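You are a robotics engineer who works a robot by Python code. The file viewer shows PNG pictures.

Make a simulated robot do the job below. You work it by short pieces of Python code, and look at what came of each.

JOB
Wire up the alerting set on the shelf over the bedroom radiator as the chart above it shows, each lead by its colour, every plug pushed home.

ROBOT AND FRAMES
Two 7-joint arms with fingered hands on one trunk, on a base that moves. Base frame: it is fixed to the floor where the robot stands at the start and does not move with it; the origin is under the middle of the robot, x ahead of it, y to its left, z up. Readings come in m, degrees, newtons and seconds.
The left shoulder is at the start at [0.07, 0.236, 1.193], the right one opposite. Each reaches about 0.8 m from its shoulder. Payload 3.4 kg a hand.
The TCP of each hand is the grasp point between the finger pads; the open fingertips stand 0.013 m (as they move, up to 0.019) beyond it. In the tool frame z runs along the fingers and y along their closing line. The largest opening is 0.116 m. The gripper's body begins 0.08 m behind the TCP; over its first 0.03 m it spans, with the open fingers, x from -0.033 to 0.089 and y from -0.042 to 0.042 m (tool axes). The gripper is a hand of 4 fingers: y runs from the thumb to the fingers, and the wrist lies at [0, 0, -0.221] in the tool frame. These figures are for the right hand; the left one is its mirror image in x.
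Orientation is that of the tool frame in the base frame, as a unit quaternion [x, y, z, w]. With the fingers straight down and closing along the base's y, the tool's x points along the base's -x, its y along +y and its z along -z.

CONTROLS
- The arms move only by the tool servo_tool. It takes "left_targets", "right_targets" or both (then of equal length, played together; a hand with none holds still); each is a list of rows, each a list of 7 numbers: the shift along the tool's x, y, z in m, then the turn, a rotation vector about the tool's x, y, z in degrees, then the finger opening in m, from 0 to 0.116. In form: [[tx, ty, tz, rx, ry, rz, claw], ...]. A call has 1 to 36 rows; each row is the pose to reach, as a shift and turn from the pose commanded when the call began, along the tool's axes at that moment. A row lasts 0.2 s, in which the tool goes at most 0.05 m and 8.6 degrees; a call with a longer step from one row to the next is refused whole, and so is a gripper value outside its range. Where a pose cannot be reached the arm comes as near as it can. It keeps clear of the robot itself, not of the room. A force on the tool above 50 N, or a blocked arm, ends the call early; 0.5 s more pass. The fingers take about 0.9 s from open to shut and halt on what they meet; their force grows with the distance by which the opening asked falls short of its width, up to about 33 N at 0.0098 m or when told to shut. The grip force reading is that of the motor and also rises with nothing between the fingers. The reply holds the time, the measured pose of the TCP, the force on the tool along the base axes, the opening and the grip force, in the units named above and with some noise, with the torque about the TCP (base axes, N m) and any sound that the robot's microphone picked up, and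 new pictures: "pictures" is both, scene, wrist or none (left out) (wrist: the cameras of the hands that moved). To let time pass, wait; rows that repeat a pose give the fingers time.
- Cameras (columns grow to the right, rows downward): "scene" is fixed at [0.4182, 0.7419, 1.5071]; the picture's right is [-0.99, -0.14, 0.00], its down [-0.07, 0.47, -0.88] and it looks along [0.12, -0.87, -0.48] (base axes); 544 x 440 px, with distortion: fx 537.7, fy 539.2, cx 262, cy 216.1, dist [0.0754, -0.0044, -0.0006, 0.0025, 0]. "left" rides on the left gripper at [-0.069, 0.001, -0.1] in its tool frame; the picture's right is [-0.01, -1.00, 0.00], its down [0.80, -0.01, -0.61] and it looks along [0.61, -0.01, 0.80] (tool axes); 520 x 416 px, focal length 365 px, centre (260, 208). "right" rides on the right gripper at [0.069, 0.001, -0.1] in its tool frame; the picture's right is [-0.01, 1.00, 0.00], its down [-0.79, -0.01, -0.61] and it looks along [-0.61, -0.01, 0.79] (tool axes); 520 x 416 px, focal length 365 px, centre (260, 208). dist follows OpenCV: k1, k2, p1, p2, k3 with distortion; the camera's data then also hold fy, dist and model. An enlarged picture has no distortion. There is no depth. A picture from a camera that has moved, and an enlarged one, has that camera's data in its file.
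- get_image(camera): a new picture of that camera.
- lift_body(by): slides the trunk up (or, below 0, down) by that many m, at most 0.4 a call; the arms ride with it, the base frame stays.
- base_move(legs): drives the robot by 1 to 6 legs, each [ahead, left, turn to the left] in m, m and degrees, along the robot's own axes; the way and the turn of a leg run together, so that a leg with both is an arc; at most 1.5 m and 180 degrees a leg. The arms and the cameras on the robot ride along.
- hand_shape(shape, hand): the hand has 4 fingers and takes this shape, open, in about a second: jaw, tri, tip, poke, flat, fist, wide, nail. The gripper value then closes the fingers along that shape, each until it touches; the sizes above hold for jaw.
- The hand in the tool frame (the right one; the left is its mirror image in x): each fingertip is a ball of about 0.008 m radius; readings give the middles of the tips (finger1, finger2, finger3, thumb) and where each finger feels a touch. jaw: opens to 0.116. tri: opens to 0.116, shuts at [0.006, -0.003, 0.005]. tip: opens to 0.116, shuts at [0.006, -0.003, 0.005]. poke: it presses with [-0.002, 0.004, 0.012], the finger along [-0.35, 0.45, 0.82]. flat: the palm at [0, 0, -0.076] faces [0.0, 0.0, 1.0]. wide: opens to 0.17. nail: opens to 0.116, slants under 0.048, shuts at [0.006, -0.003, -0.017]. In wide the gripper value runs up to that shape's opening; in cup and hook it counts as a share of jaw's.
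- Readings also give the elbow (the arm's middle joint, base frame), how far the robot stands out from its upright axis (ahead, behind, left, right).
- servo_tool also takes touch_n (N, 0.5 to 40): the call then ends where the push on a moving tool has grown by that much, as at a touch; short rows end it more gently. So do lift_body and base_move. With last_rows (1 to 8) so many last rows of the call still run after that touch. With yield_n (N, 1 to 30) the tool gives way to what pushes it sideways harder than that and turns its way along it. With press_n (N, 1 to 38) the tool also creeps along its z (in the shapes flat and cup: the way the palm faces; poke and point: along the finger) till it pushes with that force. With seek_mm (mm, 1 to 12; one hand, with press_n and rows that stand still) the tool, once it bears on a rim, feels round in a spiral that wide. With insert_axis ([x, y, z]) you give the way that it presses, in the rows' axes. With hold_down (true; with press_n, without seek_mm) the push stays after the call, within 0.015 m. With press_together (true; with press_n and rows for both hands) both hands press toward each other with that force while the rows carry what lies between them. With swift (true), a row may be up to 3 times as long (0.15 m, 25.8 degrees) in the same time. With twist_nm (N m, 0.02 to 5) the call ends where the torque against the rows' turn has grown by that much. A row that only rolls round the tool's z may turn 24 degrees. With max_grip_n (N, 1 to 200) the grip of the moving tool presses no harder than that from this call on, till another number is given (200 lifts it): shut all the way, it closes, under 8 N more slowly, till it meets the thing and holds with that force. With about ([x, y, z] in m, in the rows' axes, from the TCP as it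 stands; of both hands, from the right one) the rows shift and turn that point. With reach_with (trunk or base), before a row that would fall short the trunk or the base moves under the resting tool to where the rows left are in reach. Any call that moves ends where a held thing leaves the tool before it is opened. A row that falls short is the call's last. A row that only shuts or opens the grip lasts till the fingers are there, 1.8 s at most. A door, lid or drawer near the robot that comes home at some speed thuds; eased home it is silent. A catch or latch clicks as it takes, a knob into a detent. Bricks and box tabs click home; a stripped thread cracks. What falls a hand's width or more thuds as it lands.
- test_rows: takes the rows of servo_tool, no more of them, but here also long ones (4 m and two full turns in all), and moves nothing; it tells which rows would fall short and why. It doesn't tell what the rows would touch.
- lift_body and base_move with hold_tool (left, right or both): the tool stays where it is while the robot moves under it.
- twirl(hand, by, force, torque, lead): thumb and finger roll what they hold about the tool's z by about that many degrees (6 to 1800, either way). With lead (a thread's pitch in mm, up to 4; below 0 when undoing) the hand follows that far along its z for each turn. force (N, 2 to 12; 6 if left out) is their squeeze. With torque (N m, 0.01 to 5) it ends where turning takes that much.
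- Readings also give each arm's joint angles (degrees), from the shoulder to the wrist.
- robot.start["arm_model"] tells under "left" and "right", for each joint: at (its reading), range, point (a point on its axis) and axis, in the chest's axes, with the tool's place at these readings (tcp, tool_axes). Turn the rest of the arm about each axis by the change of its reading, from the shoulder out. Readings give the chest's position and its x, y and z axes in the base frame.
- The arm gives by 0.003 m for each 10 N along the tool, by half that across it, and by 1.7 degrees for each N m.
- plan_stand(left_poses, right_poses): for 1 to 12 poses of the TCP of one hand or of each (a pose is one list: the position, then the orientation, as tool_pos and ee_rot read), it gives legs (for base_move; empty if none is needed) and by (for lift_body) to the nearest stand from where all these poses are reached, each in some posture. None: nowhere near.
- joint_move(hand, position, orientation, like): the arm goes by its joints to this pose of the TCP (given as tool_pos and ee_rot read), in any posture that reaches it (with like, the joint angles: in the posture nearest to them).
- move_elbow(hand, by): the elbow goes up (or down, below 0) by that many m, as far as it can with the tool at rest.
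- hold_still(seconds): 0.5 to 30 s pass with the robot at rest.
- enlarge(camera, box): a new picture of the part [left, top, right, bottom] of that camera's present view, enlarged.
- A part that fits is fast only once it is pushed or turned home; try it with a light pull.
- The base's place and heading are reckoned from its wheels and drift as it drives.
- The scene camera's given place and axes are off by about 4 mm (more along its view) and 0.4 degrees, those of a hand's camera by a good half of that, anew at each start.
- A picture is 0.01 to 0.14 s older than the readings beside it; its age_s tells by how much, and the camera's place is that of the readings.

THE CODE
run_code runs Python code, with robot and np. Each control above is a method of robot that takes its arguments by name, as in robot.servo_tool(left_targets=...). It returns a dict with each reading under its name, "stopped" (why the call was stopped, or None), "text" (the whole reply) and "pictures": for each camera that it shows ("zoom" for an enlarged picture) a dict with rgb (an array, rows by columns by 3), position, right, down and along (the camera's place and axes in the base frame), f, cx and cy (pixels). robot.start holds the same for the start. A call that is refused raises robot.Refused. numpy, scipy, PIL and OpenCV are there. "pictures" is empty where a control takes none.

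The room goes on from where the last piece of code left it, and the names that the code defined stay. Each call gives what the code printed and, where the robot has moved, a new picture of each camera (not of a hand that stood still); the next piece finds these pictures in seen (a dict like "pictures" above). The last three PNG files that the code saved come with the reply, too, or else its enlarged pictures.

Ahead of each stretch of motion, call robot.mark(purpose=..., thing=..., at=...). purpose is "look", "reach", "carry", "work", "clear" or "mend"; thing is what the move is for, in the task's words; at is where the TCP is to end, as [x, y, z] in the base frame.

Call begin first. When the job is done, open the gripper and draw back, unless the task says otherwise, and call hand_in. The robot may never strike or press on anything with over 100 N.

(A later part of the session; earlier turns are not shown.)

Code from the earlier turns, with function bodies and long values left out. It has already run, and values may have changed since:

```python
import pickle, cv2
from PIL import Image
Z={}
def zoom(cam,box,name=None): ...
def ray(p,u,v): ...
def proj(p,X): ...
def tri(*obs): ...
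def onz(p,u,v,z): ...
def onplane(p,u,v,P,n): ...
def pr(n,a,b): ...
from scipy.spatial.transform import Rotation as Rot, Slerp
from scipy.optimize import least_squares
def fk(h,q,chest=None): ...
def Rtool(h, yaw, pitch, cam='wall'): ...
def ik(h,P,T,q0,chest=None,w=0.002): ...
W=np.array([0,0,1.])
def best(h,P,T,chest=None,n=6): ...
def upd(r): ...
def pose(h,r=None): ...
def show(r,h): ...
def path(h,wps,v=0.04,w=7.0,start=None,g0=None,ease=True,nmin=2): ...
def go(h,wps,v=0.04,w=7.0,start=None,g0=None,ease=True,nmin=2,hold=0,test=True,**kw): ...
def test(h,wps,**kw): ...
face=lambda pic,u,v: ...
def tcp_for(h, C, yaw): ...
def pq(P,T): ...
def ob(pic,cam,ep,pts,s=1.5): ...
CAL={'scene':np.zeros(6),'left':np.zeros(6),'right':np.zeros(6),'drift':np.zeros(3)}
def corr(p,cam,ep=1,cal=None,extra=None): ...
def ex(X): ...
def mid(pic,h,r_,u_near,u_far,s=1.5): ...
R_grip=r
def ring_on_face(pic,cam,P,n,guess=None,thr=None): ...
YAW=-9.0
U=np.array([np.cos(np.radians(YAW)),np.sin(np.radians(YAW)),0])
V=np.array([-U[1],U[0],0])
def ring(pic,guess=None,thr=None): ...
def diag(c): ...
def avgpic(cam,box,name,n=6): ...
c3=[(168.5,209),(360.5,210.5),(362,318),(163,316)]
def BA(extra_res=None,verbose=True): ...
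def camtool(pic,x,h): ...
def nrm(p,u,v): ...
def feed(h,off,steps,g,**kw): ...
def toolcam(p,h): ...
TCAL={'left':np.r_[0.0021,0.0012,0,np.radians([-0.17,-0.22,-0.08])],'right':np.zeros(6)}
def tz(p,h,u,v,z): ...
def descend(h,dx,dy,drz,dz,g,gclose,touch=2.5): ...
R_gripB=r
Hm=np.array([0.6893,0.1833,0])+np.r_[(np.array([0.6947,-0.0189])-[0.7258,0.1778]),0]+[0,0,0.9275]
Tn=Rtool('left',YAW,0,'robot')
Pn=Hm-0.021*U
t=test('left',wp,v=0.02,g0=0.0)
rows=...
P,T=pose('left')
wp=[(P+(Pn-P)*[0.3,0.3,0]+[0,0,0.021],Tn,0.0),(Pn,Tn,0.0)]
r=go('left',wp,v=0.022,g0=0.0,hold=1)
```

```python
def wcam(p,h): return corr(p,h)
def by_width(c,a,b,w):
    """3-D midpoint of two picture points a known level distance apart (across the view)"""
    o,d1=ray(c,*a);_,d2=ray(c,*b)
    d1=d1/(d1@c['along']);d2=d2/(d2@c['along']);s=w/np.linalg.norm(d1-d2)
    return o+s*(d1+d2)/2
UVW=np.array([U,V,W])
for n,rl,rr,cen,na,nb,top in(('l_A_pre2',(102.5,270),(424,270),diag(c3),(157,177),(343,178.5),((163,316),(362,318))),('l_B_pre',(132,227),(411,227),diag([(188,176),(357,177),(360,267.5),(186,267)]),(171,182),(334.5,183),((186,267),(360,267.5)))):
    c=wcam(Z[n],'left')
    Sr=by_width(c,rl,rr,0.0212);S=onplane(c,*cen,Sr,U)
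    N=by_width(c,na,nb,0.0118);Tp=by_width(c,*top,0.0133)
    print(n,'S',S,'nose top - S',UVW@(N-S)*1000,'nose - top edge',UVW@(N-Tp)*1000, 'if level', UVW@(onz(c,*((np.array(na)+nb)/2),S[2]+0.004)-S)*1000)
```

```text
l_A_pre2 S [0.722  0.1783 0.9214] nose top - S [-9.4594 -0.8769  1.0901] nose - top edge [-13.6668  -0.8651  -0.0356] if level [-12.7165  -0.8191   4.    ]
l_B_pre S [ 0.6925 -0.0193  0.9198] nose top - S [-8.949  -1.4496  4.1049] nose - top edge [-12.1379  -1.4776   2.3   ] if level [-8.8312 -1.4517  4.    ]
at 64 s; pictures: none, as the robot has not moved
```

```python
def edge(pic,v0,v1,u0,u1,axis=1):
    g=pic['rgb'].astype(float)
    pr=g[v0:v1,u0:u1].mean(0 if axis==1 else 1)
    d=np.linalg.norm(np.diff(pr,axis=0),axis=1);i=int(d.argmax());lo,hi=max(0,i-2),min(len(d),i+3)
    return (u0 if axis==1 else v0)+0.5+(d[lo:hi]*np.arange(lo,hi)).sum()/d[lo:hi].sum()
a=Z['l_A_pre2'];b=Z['l_B_pre']
sa=a['f']/364.8;sb=b['f']/364.8;print(sa,sb)
nA=(edge(a,160,172,148,166),edge(a,160,172,339,352));nB=(edge(b,150,178,163,180),edge(b,165,178,326,343))
tA=(edge(a,304,314,160,172),edge(a,304,314,356,367));tB=(edge(b,256,265,182,194),edge(b,256,265,354,364))
bA=(edge(a,30,45,108,124),edge(a,30,45,378,392));bB=(edge(b,50,65,128,143),edge(b,50,65,364,378))
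for n,x,y in(('nose',nA,nB),('rect top',tA,tB),('body',bA,bB)): print(n,x,y,(x[1]-x[0])/sa,(y[1]-y[0])/sb)
im=np.hstack([cv2.resize(a['rgb'][20:340,100:420],None,fx=1.6,fy=1.6,interpolation=cv2.INTER_CUBIC),cv2.resize(b['rgb'][20:340,100:420],None,fx=1.6,fy=1.6,interpolation=cv2.INTER_CUBIC)])
Image.fromarray(im).save('cmp.png')
print(R_gripB['left_tool_pos'],Z['l_B3']['position'],b['position'],'| A',R_grip['left_tool_pos'],Z['l_blkA8']['position'],a['position'])
```

```text
6.710252192982456 5.943256578947368
nose (np.float64(155.48923886118274), np.float64(342.346124748882)) (np.float64(169.57772669112614), np.float64(333.7229787276187)) 27.846477377275498 27.618738961723388
rect top (np.float64(162.44055488531163), np.float64(361.86712601444447)) (np.float64(184.3558515292444), np.float64(358.9751322786693)) 29.71968346252202 29.38107726460505
body (np.float64(116.38949111835184), np.float64(383.5333410040178)) (np.float64(135.74073085760807), np.float64(369.700911106036)) 39.811298026182016 39.36565368508211
[0.6436, 0.0894, 0.8963] [0.5741 0.0971 0.9948] [ 0.5668 -0.0009  1.028 ] | A [0.6578, 0.1773, 0.8947] [0.5864 0.1855 0.9928] [0.5969 0.1972 1.026 ]
at 64 s; pictures: cmp.png
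```

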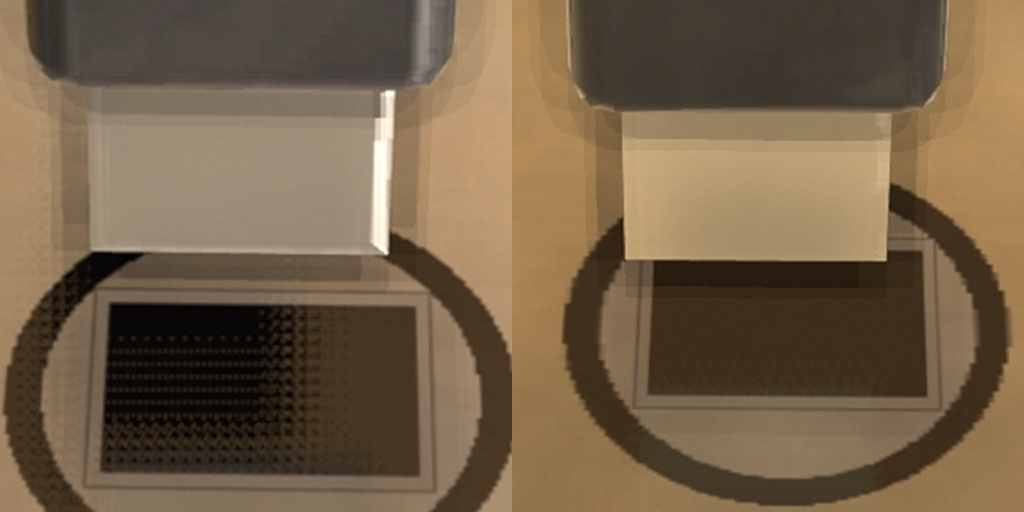

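```python
robot.mark(purpose='work',thing='black plug into AVERTISSEUR 1',at=list(pose('left')[0]+0.023*U))
r=feed('left',0.00145*V-0.0014*W,[0.003,0.003,0.002]+[0.0015]*10,0.0,touch_n=4)
p=zoom('left',[215,200,295,300],'l_B_in')
```

```text
t 66.1 stopped stopped in row 9 (left hand): the force on the tool changed by as much as was asked; the commanded pose now lies on the row's line, as far along as the tool got | pos [ 0.6513 -0.0132  0.9256] z [ 0.0057 -0.0045 -1.    ] y [-0.1555 -0.9878  0.0035] F [3.2, -0.3, 0.4] M [-0.01, -0.01, 0.0] open 0.0101 grip 33.4
   tips [[-0.0196, 0.0028, 0.0008], [0.0195, 0.012, 0.0044], [0.0193, -0.0129, 0.004], [-0.0193, -0.0056, 0.0006]] q [80.2, 1.8, -90.5, 71.8, -99.5, 85.9, 151.3] chest [0.1794, 0.0473, 1.2204]
   > left_touch: [-, [0.0187, 0.0084, 0.0042], [0.0185, -0.0079, 0.0047], -]
   > left joints allow a turn about the tool's z of: [320.0, -20.0]
   > stops so far: 1
   > stopped in row 9 (left hand): the force on the tool changed by as much as was asked; the commanded pose now lies on the row's line, as far along as the tool got
   moved u,v,w mm [15.4 -0.5 -3. ] F uvw [3.2 0.2 0.4]
at 66 s; pictures: scene, left, 109_zoom.png
```

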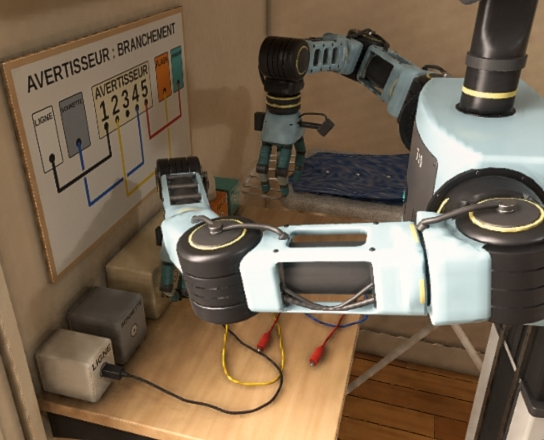

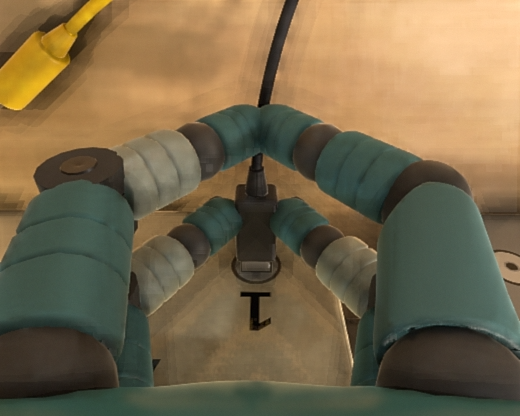

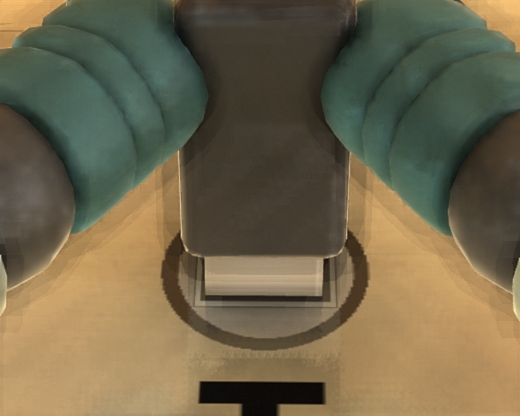

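```python
r=feed('left',np.zeros(3),[0.002,0.002,0.002,0.0015,0.0015]+[0.001]*5,0.0,touch_n=18)
p=zoom('left',[215,200,295,300],'l_B_in2')
```

```text
t 70.6 stopped None | pos [ 0.6587 -0.0136  0.9278] z [ 0.0038 -0.0023 -1.    ] y [-0.1555 -0.9878  0.0017] F [-13.7, 2.4, 3.9] M [0.02, -0.03, 0.02] open 0.0101 grip 32.8
   tips [[-0.0196, 0.0028, 0.0008], [0.0195, 0.012, 0.0044], [0.0193, -0.0129, 0.004], [-0.0193, -0.0056, 0.0006]] q [80.2, -0.1, -90.2, 66.8, -99.0, 85.9, 148.2] chest [0.1754, 0.0481, 1.221]
   > left_touch: [-, [0.0196, 0.0085, 0.0039], [0.0189, -0.0085, 0.0033], -]
   > left joints allow a turn about the tool's z of: [320.0, -20.0]
   > heard: snap
   > stops so far: 1
   moved u,v,w mm [7.4 0.8 2.2] F uvw [-13.9   0.2   3.9]
at 71 s; pictures: scene, left, 112_zoom.png
```

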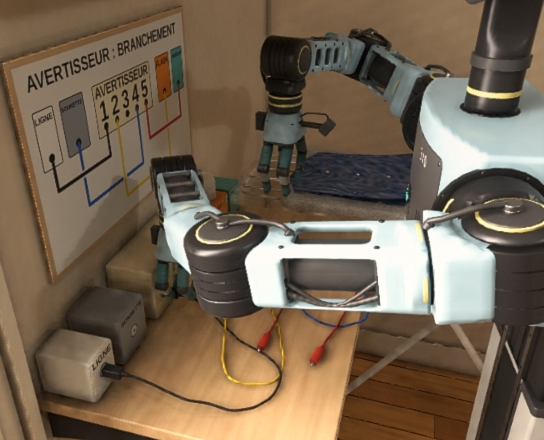

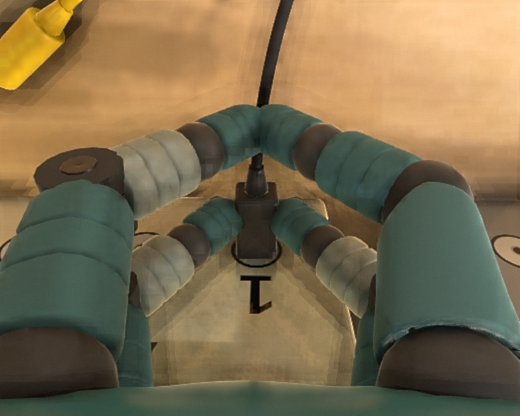

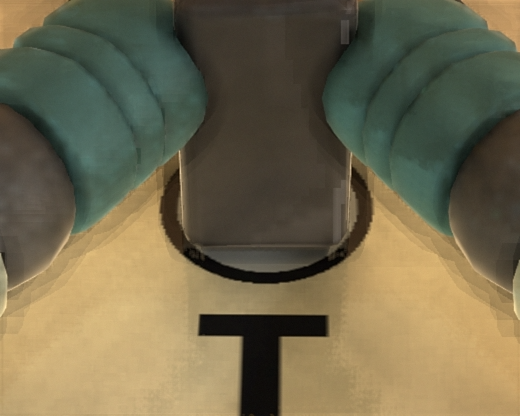

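```python
r=feed('left',0.0005*W,[-0.003,-0.003,-0.0018,0,0],0.0)
p=zoom('left',[215,200,295,300],'l_B_in3')
```

```text
t 73.8 stopped None | pos [ 0.6563 -0.0121  0.9294] z [ 0.0058 -0.0025 -1.    ] y [-0.1575 -0.9875  0.0015] F [4.0, -0.8, 1.2] M [0.01, -0.02, 0.01] open 0.0101 grip 33.5
   tips [[-0.0196, 0.0028, 0.0008], [0.0195, 0.012, 0.0044], [0.0193, -0.0129, 0.004], [-0.0193, -0.0056, 0.0006]] q [80.4, 1.0, -90.3, 69.6, -99.4, 85.8, 149.9] chest [0.1802, 0.0461, 1.2203]
   > left_mean force: [2.46, -0.61, 1.89]
   > left_touch: [-, [0.0178, 0.0079, 0.0043], [0.0187, -0.0074, 0.0044], -]
   > left joints allow a turn about the tool's z of: [320.0, -20.0]
   > stops so far: 1
   moved u,v,w mm [-2.6  1.1  1.6] F uvw [ 4.1 -0.2  1.2]
at 74 s; pictures: scene, 115_zoom.png
```

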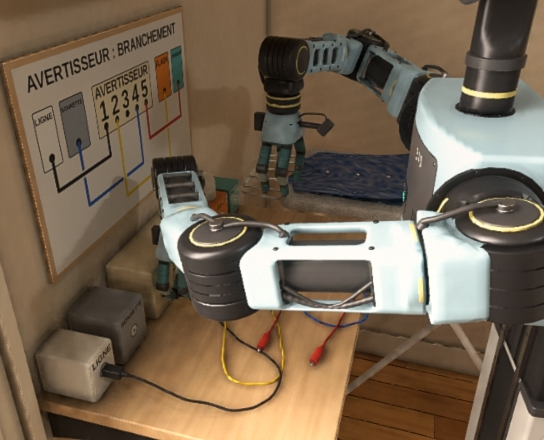

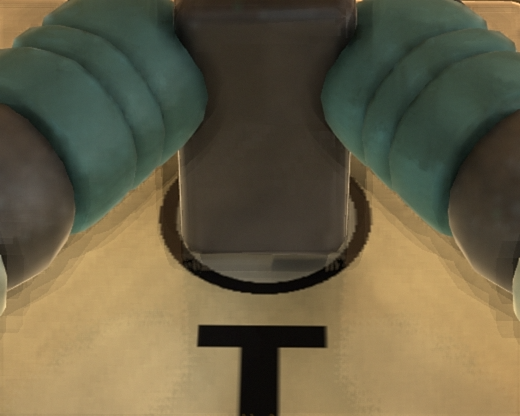

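```python
P,T=pose('left')
park=np.array([0.46,0.46,0.92]);Tp=Rtool('left',10,0,'robot')
wp=[(P+[0,0,0.035]-0.010*U,T,0.030),(np.array([0.59,0.08,0.985]),T,0.030),(np.array([0.50,0.34,0.975]),Rtool('left',2,0,'robot'),0.030),(park,Tp,0.030)]
t=test('left',wp,g0=0.03)
if 'every row is in reach' in t['text']:
    robot.mark(purpose='clear',thing='black plug in AVERTISSEUR 1',at=list(park))
    r=upd(robot.servo_tool(left_targets=[[0.0008,0,0,0,0,0,0.014],[0.0008,0,0,0,0,0,0.026],[0.0008,0,0,0,0,0,0.030]]));show(r,'left')
    r=go('left',wp,g0=0.03)
```

```text
16 rows: every row is in reach
left fingertips at the last pose, as now bent (base frame): [[0.44, 0.454, 0.917], [0.479, 0.451, 0.914], [0.475, 0.476, 0.914], [0.438, 0.463, 0.917]]
t 78.0 stopped None | pos [ 0.6559 -0.0126  0.9269] z [ 0.006  -0.0005 -1.    ] y [-0.1555 -0.9878 -0.0005] F [0.8, 0.1, 0.6] M [0.06, -0.02, 0.0] open 0.0293 grip 0.1
   tips [[-0.0195, 0.0232, 0.0048], [0.0189, 0.023, 0.005], [0.0202, -0.0226, 0.0053], [-0.0194, -0.0229, 0.0046]] q [80.3, 1.0, -90.3, 69.4, -99.3, 85.8, 149.7] chest [0.1787, 0.0466, 1.2204]
   > left_mean force: [0.04, -0.11, 0.34]
   > left joints allow a turn about the tool's z of: [320.0, -20.0]
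   > stops so far: 1
t 82.5 stopped None | pos [0.4597 0.4604 0.9196] z [-0.006  -0.0005 -1.    ] y [ 0.1734 -0.9849 -0.0005] F [-0.8, -0.8, 0.3] M [0.03, 0.01, 0.03] open 0.0293 grip 0.1
   tips [[-0.0195, 0.0232, 0.0048], [0.0189, 0.023, 0.005], [0.0202, -0.0226, 0.0053], [-0.0194, -0.0229, 0.0046]] q [73.3, 109.0, -93.0, 132.1, -98.8, 72.8, 124.2] chest [0.1772, 0.0492, 1.2198]
   > left joints allow a turn about the tool's z of: [290.0, -40.0]
   > stops so far: 1
at 82 s; pictures: scene, left
```

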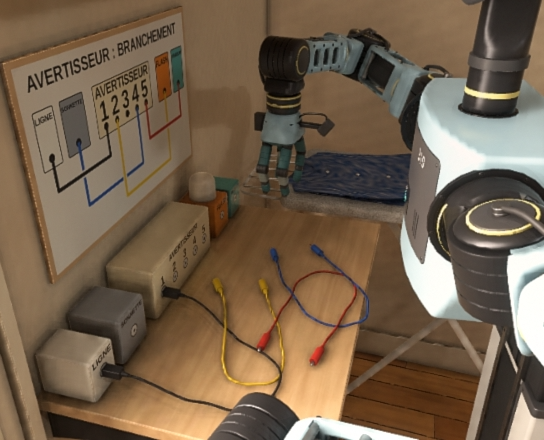

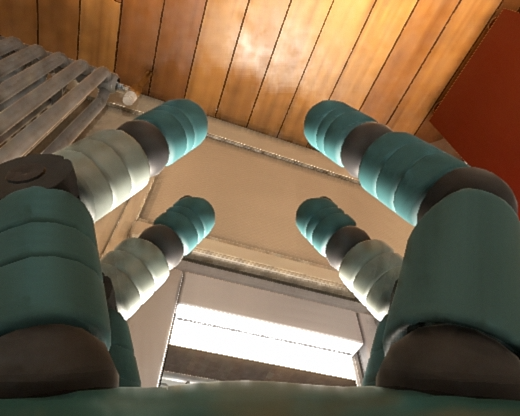

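```python
CAL['scene']=np.r_[0.00167,0.00067,0.00226,np.radians([-0.0444,0.3426,0.0848])];CAL['drift']=np.array([-0.00327,-0.00077,-0.00057])
CAL['right']=np.r_[-0.0007,-0.0001,0.0035,np.radians([0.1455,-0.02,-0.05])];CAL['left']=np.r_[0.0021,0.0012,-0.0002,np.radians([-0.19,-0.22,-0.08])]
SK={'LIGNE':[0.7258,0.1778],'SONN':[0.7116,0.0885],'A1':[0.6947,-0.0189],'A2':[0.687,-0.0666],'A4':[0.6722,-0.1614],'A5':[0.6648,-0.2088],'FLASH':[0.6479,-0.3166],'VIB':[0.6338,-0.4043]}
SK={k:np.r_[v,0.9192] for k,v in SK.items()}
p=zoom('scene',[200,265,290,335],'s_yel2')
p=zoom('scene',[150,225,390,420],'s_all2')
p=zoom('right',[300,0,520,140],'r_yel2')
```

```text
at 82 s; pictures: 121_zoom.png, 122_zoom.png, 123_zoom.png
```

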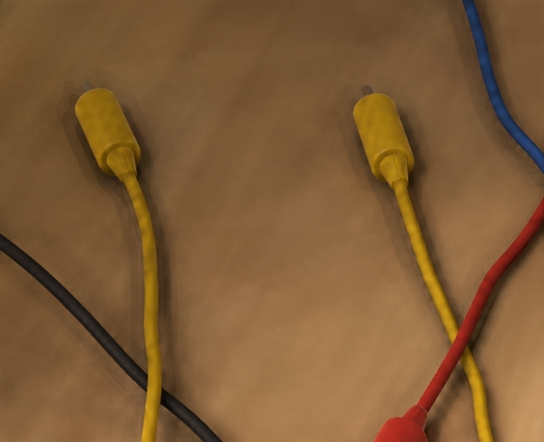

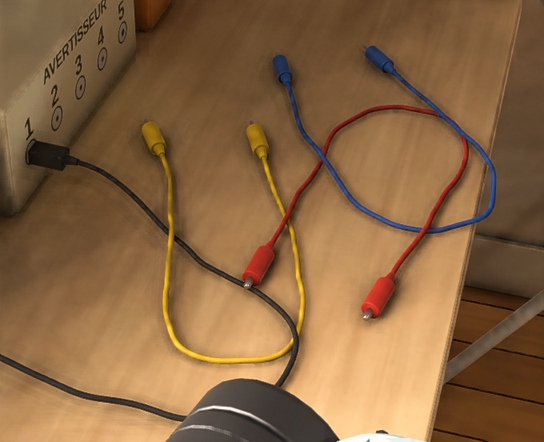

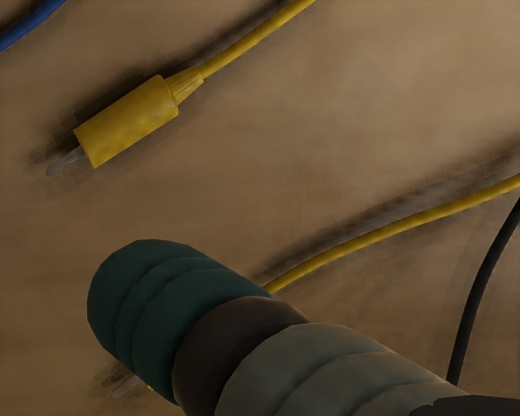

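```python
ZP=0.8875
def plug_from(pic,cam,tipuv,corduv,z=ZP,back=0.028):
    c=corr(Z[pic],cam);a=onz(c,*tipuv,z);b=onz(c,*corduv,z);d=(a-b)/np.linalg.norm(a-b)
    C=b+d*back;y=np.degrees(np.arctan2(d[1],d[0]));print('tip',a,'cord',b,'len',round(np.linalg.norm(a-b),4),'centre',C,'yaw',round(y,1));return C,y
C,y=plug_from('s_yel2','scene',(86,85),(130,178))
C2,y2=plug_from('s_yel2','scene',(367,87),(399,183))
plug_from('r_yel2','right',(46,173),(203,74))
Pg,Tg=tcp_for('right',C,y)
wp=[(np.r_[Pg[:2]-[0.01,0.01],0.965],Tg,0.032),(np.r_[Pg[:2],0.918],Tg,0.030)]
t=test('right',wp)
if 'every row is in reach' in t['text']:
    robot.mark(purpose='reach',thing='yellow lead, plug for AVERTISSEUR 2',at=list(Pg))
    r=go('right',wp,hold=1)
    R_y1=r
    p=zoom('right',[190,90,330,330],'r_y1a')
    p=zoom('right',[220,135,300,255],'r_y1b')
```

```text
tip [ 0.6245 -0.1174  0.8875] cord [ 0.6002 -0.0699  0.8875] len 0.0534 centre [ 0.613  -0.0948  0.8875] yaw -62.9
tip [ 0.5332 -0.1288  0.8875] cord [ 0.5162 -0.0788  0.8875] len 0.0528 centre [ 0.5252 -0.1053  0.8875] yaw -71.2
tip [ 0.5342 -0.1303  0.8875] cord [ 0.5173 -0.0782  0.8875] len 0.0547 centre [ 0.526  -0.1048  0.8875] yaw -72.0
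10 rows: every row is in reach
right fingertips at the last pose, as now bent (base frame): [[0.624, -0.046, 0.913], [0.641, -0.08, 0.913], [0.582, -0.11, 0.913], [0.565, -0.076, 0.913]]
t 85.8 stopped None | pos [ 0.6036 -0.0784  0.9209] z [-0.0027 -0.0007 -1.    ] y [ 0.8904  0.4551 -0.0027] F [-0.7, 0.8, 0.3] M [-0.02, 0.0, 0.0] open 0.0303 grip 0.1
   tips [[0.0195, 0.0234, 0.0056], [-0.0185, 0.0225, 0.0043], [-0.0192, -0.0225, 0.0039], [0.0192, -0.0221, 0.0043]] q [85.3, 41.4, -99.3, 109.4, 82.4, -79.5, 41.9] chest [0.1779, 0.0505, 1.2224]
   > right joints allow a turn about the tool's z of: [130.0, -210.0]
   > stops so far: 1
at 86 s; pictures: scene, right, 126_zoom.png, 127_zoom.png
```

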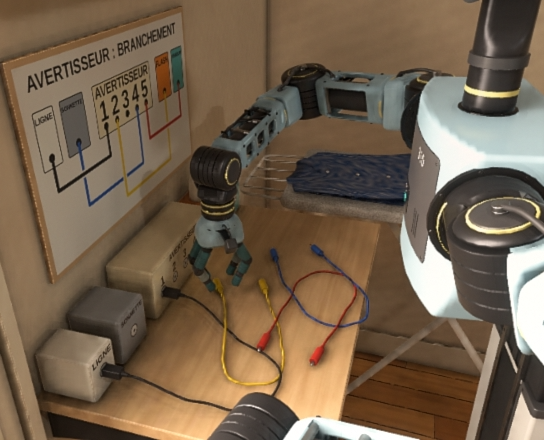

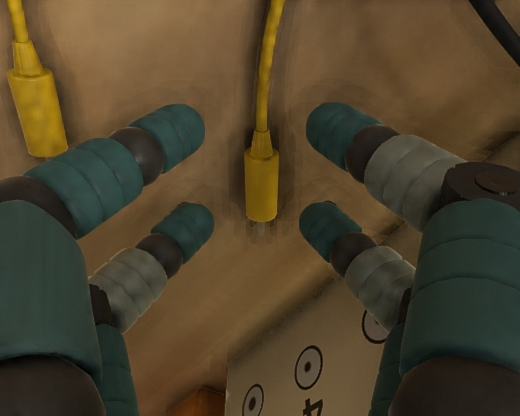

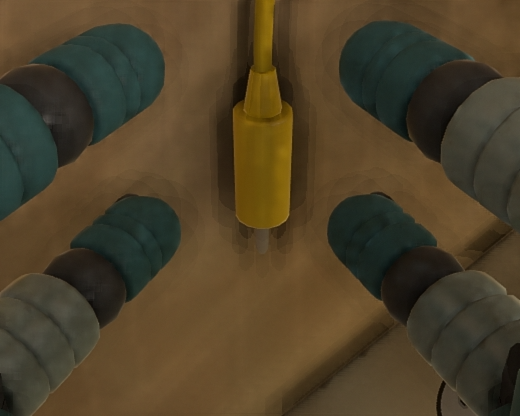

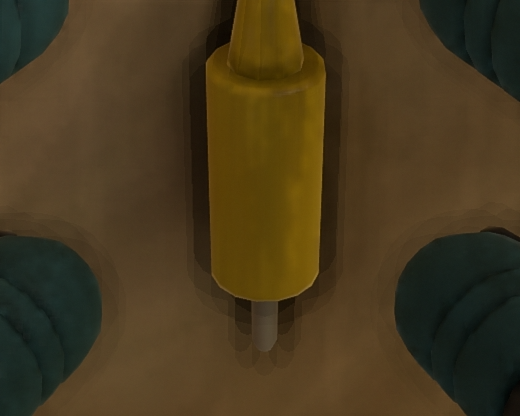

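```python
a=Z['r_y1a'];b=Z['r_y1b']
def fres(x):
    TCAL['right']=np.r_[x[0],-0.0001,0.002,np.radians([0.1,x[1],x[2]])]
    return [(tz(a,'right',252,68,0.003)[1]-0.0002)*1000/0.3,(tz(a,'right',254,228,0.003)[1])*1000/0.3,(tz(b,'right',247.5,305,0.003)[1])*1000/0.3,x[0]*1000/2.3,x[1]/0.25,x[2]/0.25]
s=least_squares(fres,[0,0,0.],x_scale=[1e-3,.1,.1]);print(s.x,fres(s.x))
print('tips',tz(a,'right',252,68,0.003),tz(a,'right',254,228,0.003))
def plug_tool(p,h,front,rear,zax,wpx=None):
    F=tz(p,h,*front,zax);B=tz(p,h,*rear,zax);d=F-B;sg=-1 if h=='right' else 1
    yaw=np.degrees(np.arctan2(sg*d[1],sg*d[0]))
    print('front',F,'rear',B,'len',round(np.linalg.norm(d),4),'turn about z',round(yaw,2))
    if wpx: 
        c=toolcam(p,h);print('diam',wpx/p['f']*((F-c['position'])@c['along']))
    return F,B,yaw
F,B,yw=plug_tool(b,'right',(265.5,270),(266,70),pose('right')[0][2]-0.8875,108)
print('pin tip',tz(b,'right',265,349,pose('right')[0][2]-0.8875))
print(pose('right')[0],b['position'])
```

```text
[ 0.0011  0.038  -0.0118] [np.float64(0.10127440594856238), np.float64(0.02125234412965124), np.float64(-0.18559903707269776), np.float64(0.4835331872067074), np.float64(0.15201196975300707), np.float64(-0.047240047744991916)]
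tips [0.0207 0.0002 0.003 ] [-0.0148  0.      0.003 ]
front [-0.0347  0.0018  0.0334] rear [-0.0049  0.002   0.0334] len 0.0298 turn about z 0.55
diam 0.01418936797476434
pin tip [-0.0486  0.0016  0.0334]
[ 0.6036 -0.0784  0.9209] [ 0.5725 -0.0154  1.0184]
at 86 s; pictures: none, as the robot has not moved
```

```python
def descend(h,dx,dy,drz,dz,g,touch=2.5):
    z0=dz-0.004
    rows=[[dx*f,dy*f,z0*k,0,0,drz*f,g] for f,k in((0.5,0.3),(0.9,0.6),(1,0.85),(1,1))]
    z=z0
    while z<dz+0.004:
        z+=0.001;rows.append([dx,dy,z,0,0,drz,g])
    rows=[list(map(float,x)) for x in rows]
    r=upd(robot.servo_tool(**{h+'_targets':rows},touch_n=touch));show(r,h);return r
r=descend('right',0.0,0.002,0.5,0.0255,0.028)
R_y1t=r
p=zoom('right',[215,175,295,295],'r_y1c')
```

```text
t 88.5 stopped stopped in row 10 (right hand): the force on the tool changed by as much as was asked; the commanded pose now lies on the row's line, as far along as the tool got | pos [ 0.6048 -0.0761  0.8937] z [-0.0011 -0.0017 -1.    ] y [ 0.8937  0.4487 -0.0017] F [-0.2, 0.1, 1.3] M [0.01, -0.05, 0.05] open 0.028 grip 0.0
   tips [[0.0188, 0.0227, 0.0055], [-0.0188, 0.0224, 0.0046], [-0.0195, -0.0215, 0.0054], [0.0192, -0.0217, 0.0044]] q [83.7, 40.1, -101.8, 107.3, 80.5, -76.4, 42.2] chest [0.1778, 0.0506, 1.222]
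   > right_touch: [-, [-0.0181, 0.0238, 0.014], -, -]
   > right joints allow a turn about the tool's z of: [130.0, -210.0]
   > stops so far: 1
   > stopped in row 10 (right hand): the force on the tool changed by as much as was asked; the commanded pose now lies on the row's line, as far along as the tool got
at 88 s; pictures: scene, right, 130_zoom.png
```

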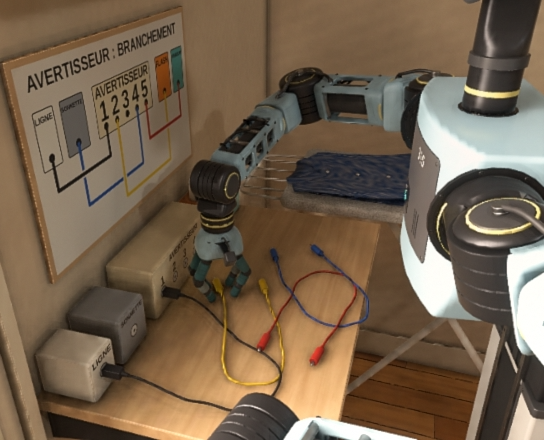

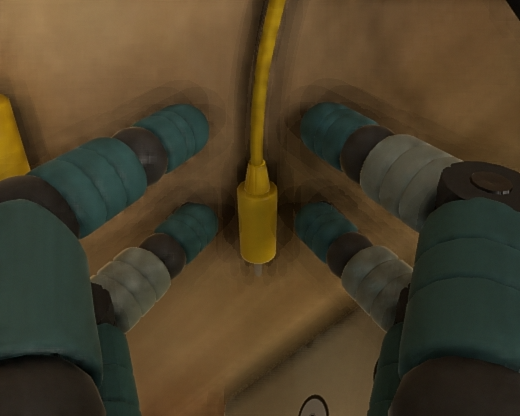

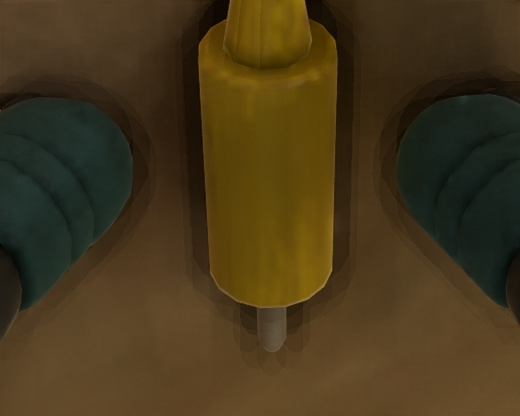

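```python
F,B,yw=plug_tool(Z['r_y1c'],'right',(271,272),(268,52),0.007,123)
print('pin tip',tz(Z['r_y1c'],'right',272,348,0.007))
def close(h,g0=0.028):
    rows=[[0,0,0,0,0,0,g] for g in(0.020,0.014,0.007,0.0,0.0)]
    r=upd(robot.servo_tool(**{h+'_targets':rows}));show(r,h);return r
r=close('right');R_y1g=r
p=zoom('right',[215,175,295,295],'r_y1d')
```

```text
front [-0.0345  0.0003  0.007 ] rear [-0.0039  0.0004  0.007 ] len 0.0306 turn about z 0.2
diam 0.014107096414353598
pin tip [-0.0473  0.0003  0.007 ]
t 99.5 stopped None | pos [ 0.607  -0.077   0.8983] z [ 0.003  -0.0066 -1.    ] y [ 0.8937  0.4487 -0.0003] F [-0.8, 0.0, 10.2] M [-0.16, -0.11, -0.01] open 0.0125 grip 5.0
   tips [[0.0187, 0.0068, 0.0022], [-0.0185, 0.0067, 0.0007], [-0.0184, -0.0067, 0.0003], [0.0191, -0.0101, 0.0033]] q [84.1, 39.9, -101.6, 107.3, 80.6, -77.0, 42.4] chest [0.1768, 0.0505, 1.2223]
   > right_mean force: [-0.34, -0.14, 9.31]
   > right_touch: [-, [-0.019, 0.0039, 0.006], [-0.0183, -0.0043, 0.0063], -]
   > right joints allow a turn about the tool's z of: [130.0, -210.0]
   > stops so far: 1
at 100 s; pictures: scene, right, 133_zoom.png
```

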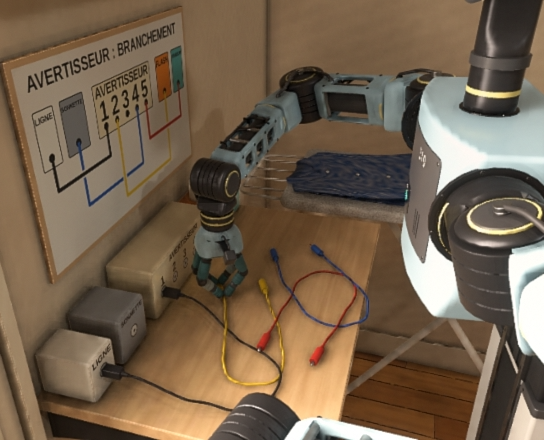

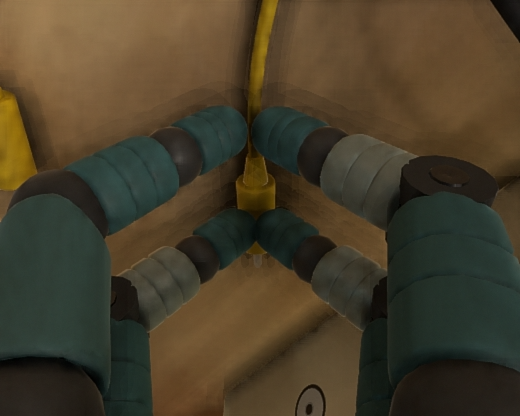

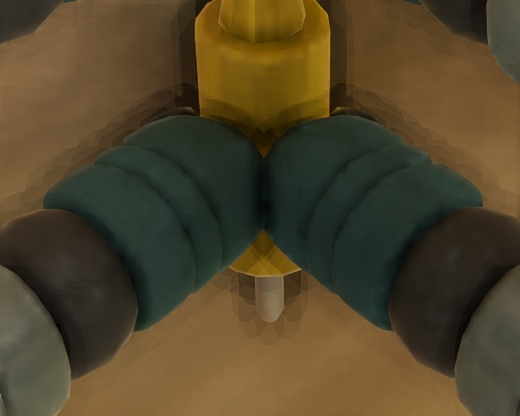

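```python
c=toolcam(Z['r_y1a'],'right')
print('distal joint (jaw)',[onplane(toolcam(seen['right'],'right'),u,v,[-0.019,0,0],np.array([1.,0,0])) for u,v in((200,261),(315,262))],[onplane(toolcam(seen['right'],'right'),u,v,[0.019,0,0],np.array([1.,0,0])) for u,v in((180,152),(322,151))])
P,T=pose('right')
robot.mark(purpose='mend',thing='yellow plug: take the nail shape for a new grip',at=list(P+[-0.02,-0.01,0.06]))
wp=[(P+[0,0,0.004],T,0.022),(P+[0,0,0.025],T,0.032),(P+[-0.025,-0.012,0.062],T,0.06)]
r=go('right',wp,v=0.02,g0=0.012)
r=upd(robot.hand_shape(shape='nail',hand='right'));show(r,'right')
```

```text
distal joint (jaw) [array([-0.019 , -0.0186, -0.0121]), array([-0.019 ,  0.0192, -0.013 ])] [array([ 0.019 , -0.0206, -0.0074]), array([ 0.019 ,  0.0187, -0.0076])]
t 101.4 stopped None | pos [ 0.5799 -0.0906  0.9547] z [-0.0011 -0.0017 -1.    ] y [ 0.8937  0.4487 -0.0017] F [0.0, 0.1, -0.1] M [0.03, -0.01, 0.03] open 0.0593 grip 0.0
   tips [[0.0191, 0.037, 0.0048], [-0.019, 0.0368, 0.0038], [-0.019, -0.0362, 0.0035], [0.0186, -0.0382, 0.0053]] q [89.0, 46.7, -97.2, 117.7, 85.7, -83.3, 44.6] chest [0.1786, 0.049, 1.2222]
   > right joints allow a turn about the tool's z of: [130.0, -210.0]
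   > stops so far: 1
t 102.3 stopped None | pos [ 0.58   -0.0904  0.9547] z [-0.0028 -0.0007 -1.    ] y [ 0.8937  0.4487 -0.0028] F [-0.2, -0.2, 0.8] M [0.01, -0.02, -0.01] open 0.1151 grip 0.1
   tips [[0.0189, 0.0647, 0.0048], [-0.0191, 0.0642, 0.0056], [-0.0188, -0.0645, 0.0044], [0.0191, -0.0662, 0.0049]] q [89.0, 46.6, -97.2, 117.6, 85.8, -83.3, 44.6] chest [0.1787, 0.049, 1.2222]
   > stops so far: 1
at 102 s; pictures: scene, right
```

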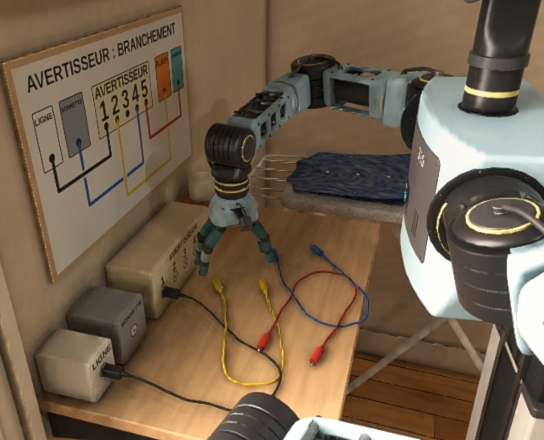

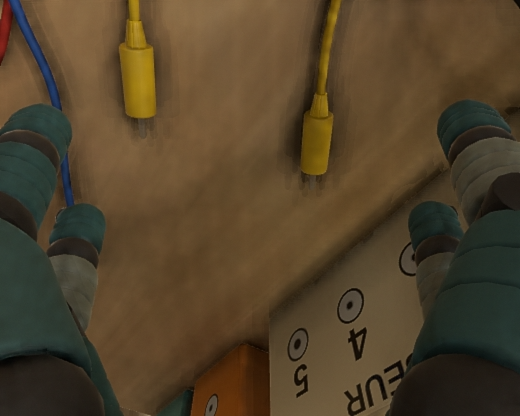

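```python
P,T=pose('right')
Pt,Tt=pose('right',R_y1t)
robot.mark(purpose='reach',thing='yellow lead, plug for AVERTISSEUR 2',at=list(Pt))
wp=[(P+(Pt-P)*[0.5,0.5,0]+[0,0,-0.012],Tt,0.055),(np.r_[Pt[:2],0.925],Tt,0.030),(np.r_[Pt[:2],0.905],Tt,0.024)]
r=go('right',wp,v=0.013,hold=1)
p=zoom('right',[160,110,350,330],'r_y1e')
p=zoom('scene',[170,220,280,320],'s_y1e')
```

```text
t 104.5 stopped None | pos [ 0.6057 -0.0764  0.9063] z [ 0.0007 -0.0028 -1.    ] y [ 0.8925  0.4511 -0.0007] F [-0.4, 0.3, 1.2] M [0.01, 0.0, 0.0] open 0.0238 grip 0.1
   tips [[0.0194, 0.0188, -0.0187], [-0.0194, 0.0187, -0.0188], [-0.019, -0.0189, -0.0179], [0.0188, -0.0183, -0.0182]] q [84.0, 40.2, -100.5, 108.0, 80.7, -77.8, 42.7] chest [0.1779, 0.0492, 1.2259]
   > right joints allow a turn about the tool's z of: [130.0, -210.0]
   > stops so far: 1
at 105 s; pictures: scene, right, 139_zoom.png, 140_zoom.png
```

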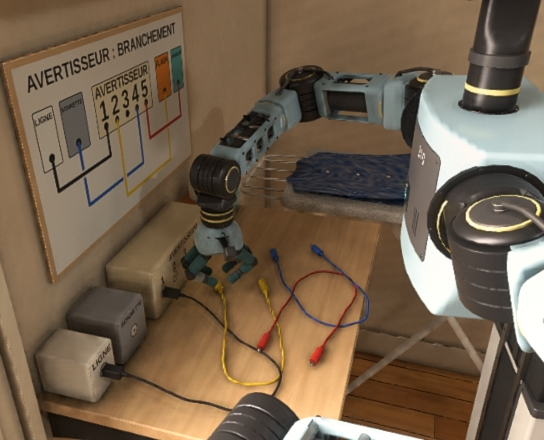

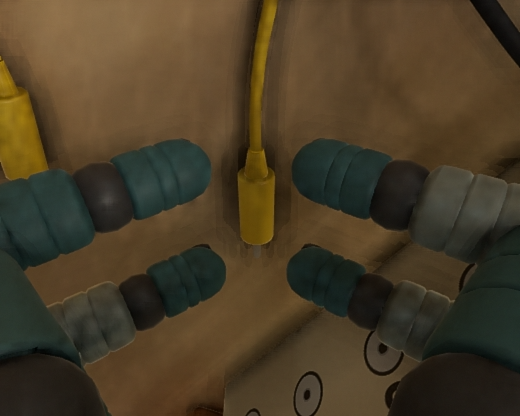

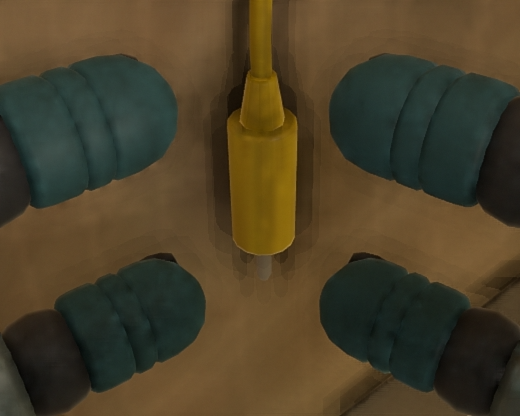

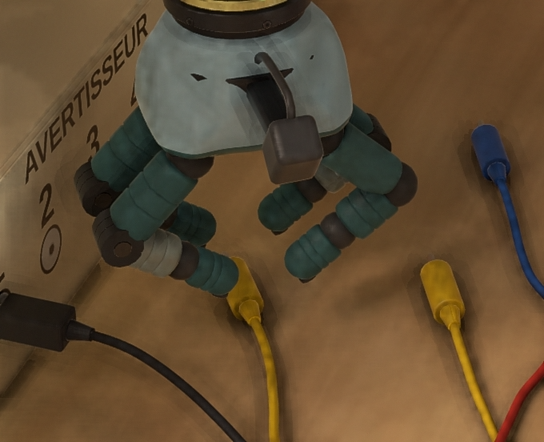

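```python
P,T=pose('right');c=corr(Z['s_y1e'],'scene')
def sc_tool(u,v,x): return T.T@(onplane(c,u,v,P+x*T[:,0],T[:,0])-P)*1000
for n,u,v,x in(('rear tip L',222,277,.019),('rear tip R',303,263,.019),('rear dj L',183,261,.019),('rear dj R',336,231,.019),('rear knuckle R',400,183,.019),('rear knuckle R outer',417,186,.019),('rear knuckle L',118,238,.019),('rear knuckle L outer',93,228,.019),('front knuckle L',97,187,-.019),('front knuckle L outer',74,180,-.019),('front tip R',277,214,-.019),('front tip L',200,227,-.019)):
    print(n,sc_tool(u,v,x).round(1))
tc=toolcam(seen['right'],'right');X=np.array([1.,0,0])
for n,u,v,x in(('dj',105,197,.019),('dj',399,195,.019),('dj',142,300,-.019),('dj',371,301,-.019),('tip',184,167,.019),('tip',320,167,.019),('tip',203,268,-.019),('tip',309,268,-.019),('mid',85,322,-.019),('mid',428,322,-.019)):
    print(n,(onplane(tc,u,v,[x,0,0],X)*1000).round(1))
for y in(0.06,0.07): print('corner to face',[(SK['A2']-(P+T@np.array([x,y,0])))@U for x in(-0.030,-0.019)])
```

```text
rear tip L [ 19.   14.5 -15.8]
rear tip R [ 19.  -20.4 -14.8]
rear dj L [ 19.   30.6 -27.6]
rear dj R [ 19.  -35.2 -27.7]
rear knuckle R [ 19.  -63.5 -45.7]
rear knuckle R outer [ 19.  -71.  -42.5]
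rear knuckle L [ 19.   56.6 -45. ]
rear knuckle L outer [ 19.   66.4 -52.1]
front knuckle L [-19.   57.1 -45.8]
front knuckle L outer [-19.   66.4 -51.3]
front tip R [-19.  -19.8 -15.1]
front tip L [-19.   14.4 -16. ]
dj [ 19.  -34.3 -28.7]
dj [ 19.   33.6 -28.8]
dj [-19.  -33.8 -28. ]
dj [-19.   33.7 -28.9]
tip [ 19.  -18.2 -15.5]
tip [ 19.   17.1 -16.1]
tip [-19.  -17.2 -15.3]
tip [-19.   17.  -15.6]
mid [-19.  -47.8 -35.5]
mid [-19.   47.7 -36.2]
corner to face [np.float64(0.012556292073764339), np.float64(0.018993148293795604)]
corner to face [np.float64(0.004447183766937849), np.float64(0.010884039986969112)]
at 105 s; pictures: none, as the robot has not moved
```

```python
a=Z['r_y1e']
print('midline',tz(a,'right',253.5,118,-0.017),tz(a,'right',262.5,303,-0.017))
F,B,yw=plug_tool(a,'right',(264,237),(262.5,124),0.9063-0.8867,63)
C=(F+B)/2
r=descend('right',F[0]+0.0355,C[1]+0.0001,yw,0.0350,0.023)
R_y1t2=r
p=zoom('right',[200,200,320,340],'r_y1f')
```

```text
midline [ 0.0181 -0.0006 -0.017 ] [-0.0184  0.     -0.017 ]
front [-0.0361 -0.0002  0.0196] rear [-0.006  -0.0001  0.0196] len 0.0301 turn about z 0.29
diam 0.01424824948263078
t 107.7 stopped stopped in row 11 (right hand): the force on the tool changed by as much as was asked; the commanded pose now lies on the row's line, as far along as the tool got | pos [ 0.6057 -0.0753  0.8706] z [ 0.0007 -0.0028 -1.    ] y [ 0.8925  0.4511 -0.0007] F [0.3, -0.8, 1.2] M [-0.03, 0.0, -0.05] open 0.0228 grip 0.0
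   tips [[0.0191, 0.0203, -0.0182], [-0.019, 0.019, -0.0173], [-0.019, -0.0189, -0.0179], [0.0188, -0.0183, -0.0182]] q [80.2, 39.0, -102.2, 105.4, 77.1, -74.6, 42.4] chest [0.1777, 0.0493, 1.2259]
   > right_touch: [-, [-0.0172, 0.0171, -0.0081], [-0.0161, -0.0169, -0.0079], -]
   > right joints allow a turn about the tool's z of: [130.0, -210.0]
   > stops so far: 1
   > stopped in row 11 (right hand): the force on the tool changed by as much as was asked; the commanded pose now lies on the row's line, as far along as the tool got
at 108 s; pictures: scene, right, 143_zoom.png
```

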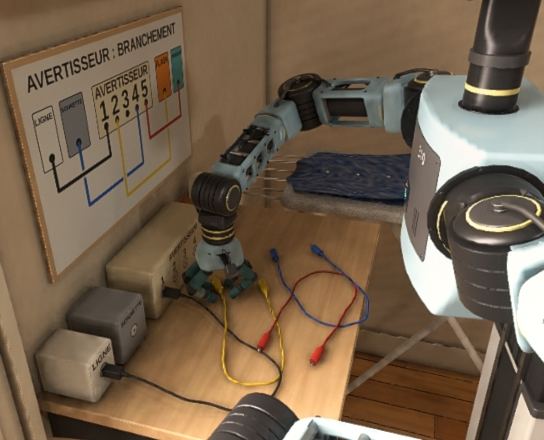

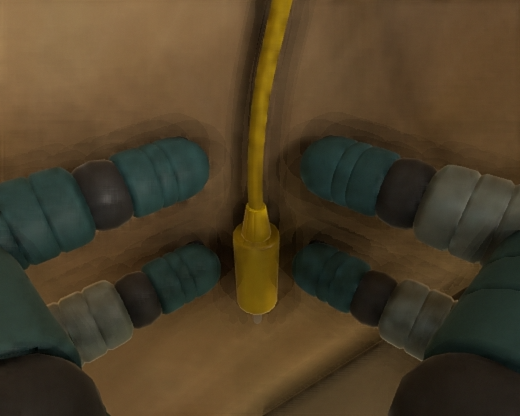

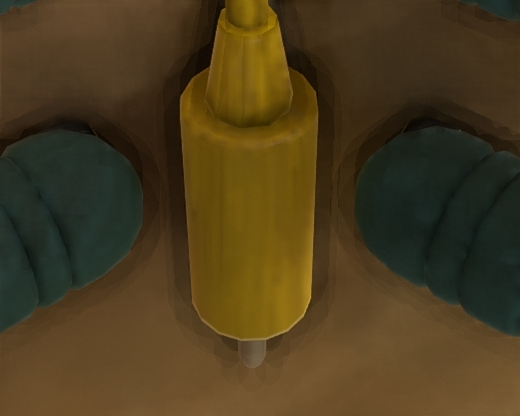

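```python
r=upd(robot.servo_tool(right_targets=[[0,0,0,0,0,0,0.0]],max_grip_n=5,press_n=3));show(r,'right')
R_y1g2=r
p=zoom('right',[200,200,320,340],'r_y1g')
```

```text
t 109.3 stopped None | pos [ 0.6061 -0.0756  0.8706] z [ 0.0011  0.0017 -1.    ] y [0.8937 0.4487 0.0017] F [-0.8, -0.1, 3.6] M [0.06, 0.05, 0.02] open 0.0011 grip 4.7
   tips [[0.0191, 0.009, -0.0171], [-0.0188, 0.0126, -0.0188], [-0.0186, -0.0131, -0.0187], [0.0194, -0.0052, -0.0173]] q [80.2, 39.2, -102.1, 105.3, 77.2, -74.4, 42.1] chest [0.1775, 0.0495, 1.2259]
   > right_touch: [[0.0185, 0.005, -0.0097], [-0.0174, 0.0073, -0.0158], [-0.0192, -0.0069, -0.0166], [0.019, -0.001, -0.01]]
   > right joints allow a turn about the tool's z of: [130.0, -210.0]
   > stops so far: 1
at 109 s; pictures: scene, right, 146_zoom.png
```

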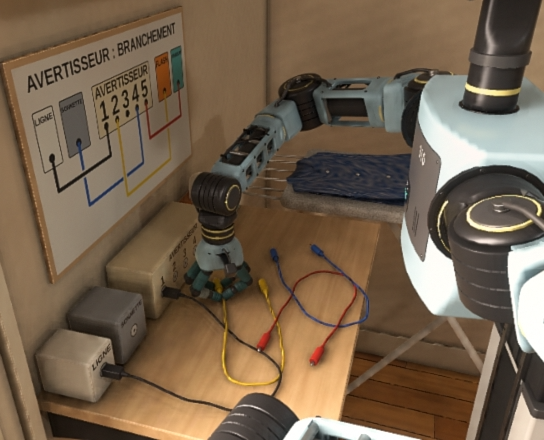

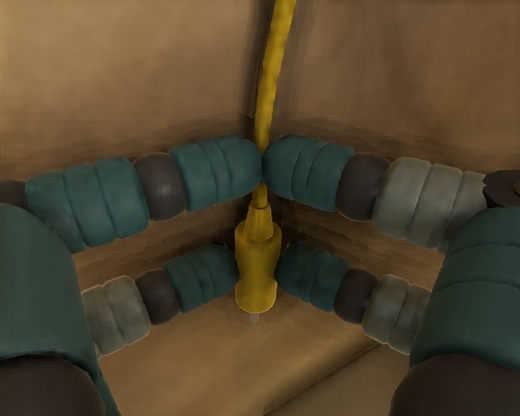

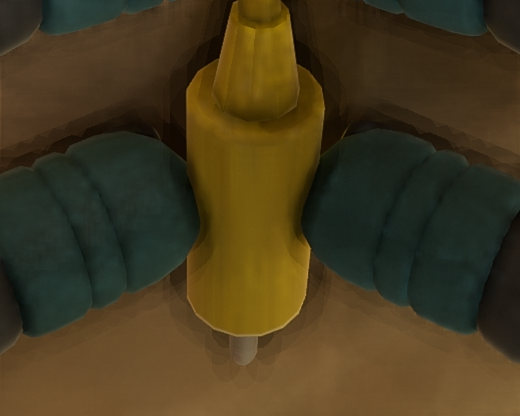

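```python
r=upd(robot.servo_tool(right_targets=[[0,0,0,0,0,0,0.0]]*2,max_grip_n=18));show(r,'right')
R_y1g3=r
p=zoom('right',[200,200,320,340],'r_y1h')
```

```text
t 109.9 stopped None | pos [ 0.6035 -0.0757  0.8715] z [ 0.0034 -0.0021 -1.    ] y [0.8937 0.4487 0.0021] F [-0.8, 0.5, 2.4] M [-0.05, -0.05, 0.0] open 0.0001 grip 17.6
   tips [[0.0189, 0.0085, -0.0183], [-0.0178, 0.0126, -0.0191], [-0.0185, -0.0114, -0.0188], [0.0192, -0.0037, -0.0184]] q [80.1, 39.1, -102.2, 105.3, 77.1, -74.5, 42.2] chest [0.1775, 0.0492, 1.2259]
   > right_mean force: [-0.06, 0.13, 3.17]
   > right_touch: [-, [-0.0175, 0.0072, -0.0174], [-0.0196, -0.0071, -0.0171], -]
   > right joints allow a turn about the tool's z of: [130.0, -210.0]
   > stops so far: 1
at 110 s; pictures: scene, 149_zoom.png
```

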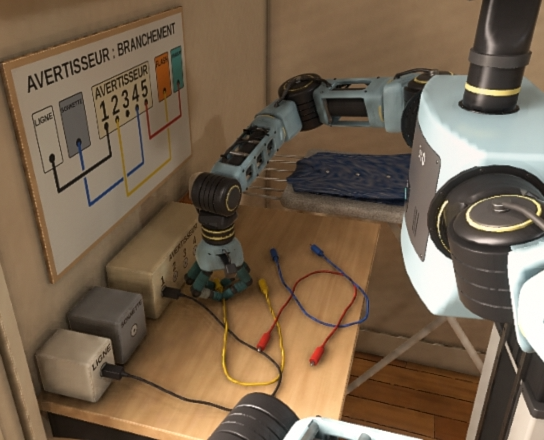

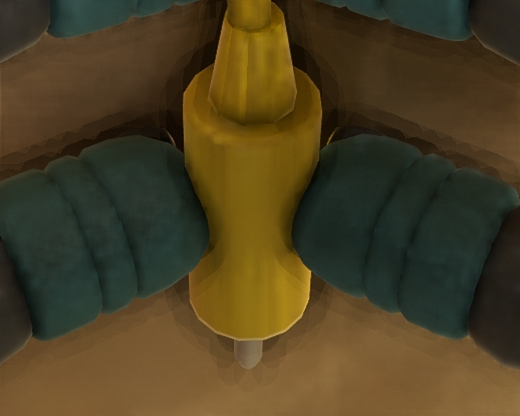

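```python
F,B,yw=plug_tool(Z['r_y1h'],'right',(250,296),(252,100),-0.016,120)
tipt=tz(Z['r_y1h'],'right',248.5,362,-0.016);print(tipt)
P,T=pose('right')
Tn=Rtool('right',YAW,0,'robot')@Rot.from_euler('z',-yw,degrees=True).as_matrix()
Pn=SK['A2']-0.010*U-Tn@np.r_[tipt[:2],0];Pn[2]=P[2]+0.032
def carry(h,wp,**kw):
    """carry on through the false 'left the tool' stop while both front fingers still feel the plug"""
    r=go(h,wp,g0=0.0,hold=1,**kw);return r
robot.mark(purpose='carry',thing='yellow lead, plug to AVERTISSEUR 2',at=list(Pn+0.023*U))
wp=[(P+[0,0,0.016],T,0.0),(P+(Pn-P)*[0.15,0.15,0]+[0,0,0.034],Rtool('right',-54,0,'robot'),0.0),(Pn,Tn,0.0)]
r=carry('right',wp,v=0.012)
p=zoom('right',[215,270,295,350],'r_y1pre')
```

```text
front [-0.0342 -0.0001 -0.016 ] rear [-0.0038  0.0006 -0.016 ] len 0.0304 turn about z 1.28
diam 0.01401107866132503
[-0.0469 -0.0005 -0.016 ]
t 113.0 stopped None | pos [ 0.633  -0.0575  0.9019] z [-0.0061 -0.0016 -1.    ] y [ 0.1417  0.9899 -0.0024] F [0.3, 0.6, -0.2] M [-0.02, 0.0, 0.03] open 0.0001 grip 18.0
   tips [[0.0189, 0.0085, -0.0183], [-0.0178, 0.0126, -0.0191], [-0.0185, -0.0114, -0.0188], [0.0192, -0.0037, -0.0184]] q [84.3, 34.3, -100.4, 99.3, 83.1, -77.5, -15.6] chest [0.178, 0.0495, 1.2239]
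   > right_touch: [-, [-0.0177, 0.0065, -0.0169], [-0.0188, -0.0063, -0.0166], -]
   > right joints allow a turn about the tool's z of: [190.0, -150.0]
   > stops so far: 1
at 113 s; pictures: scene, right, 152_zoom.png
```

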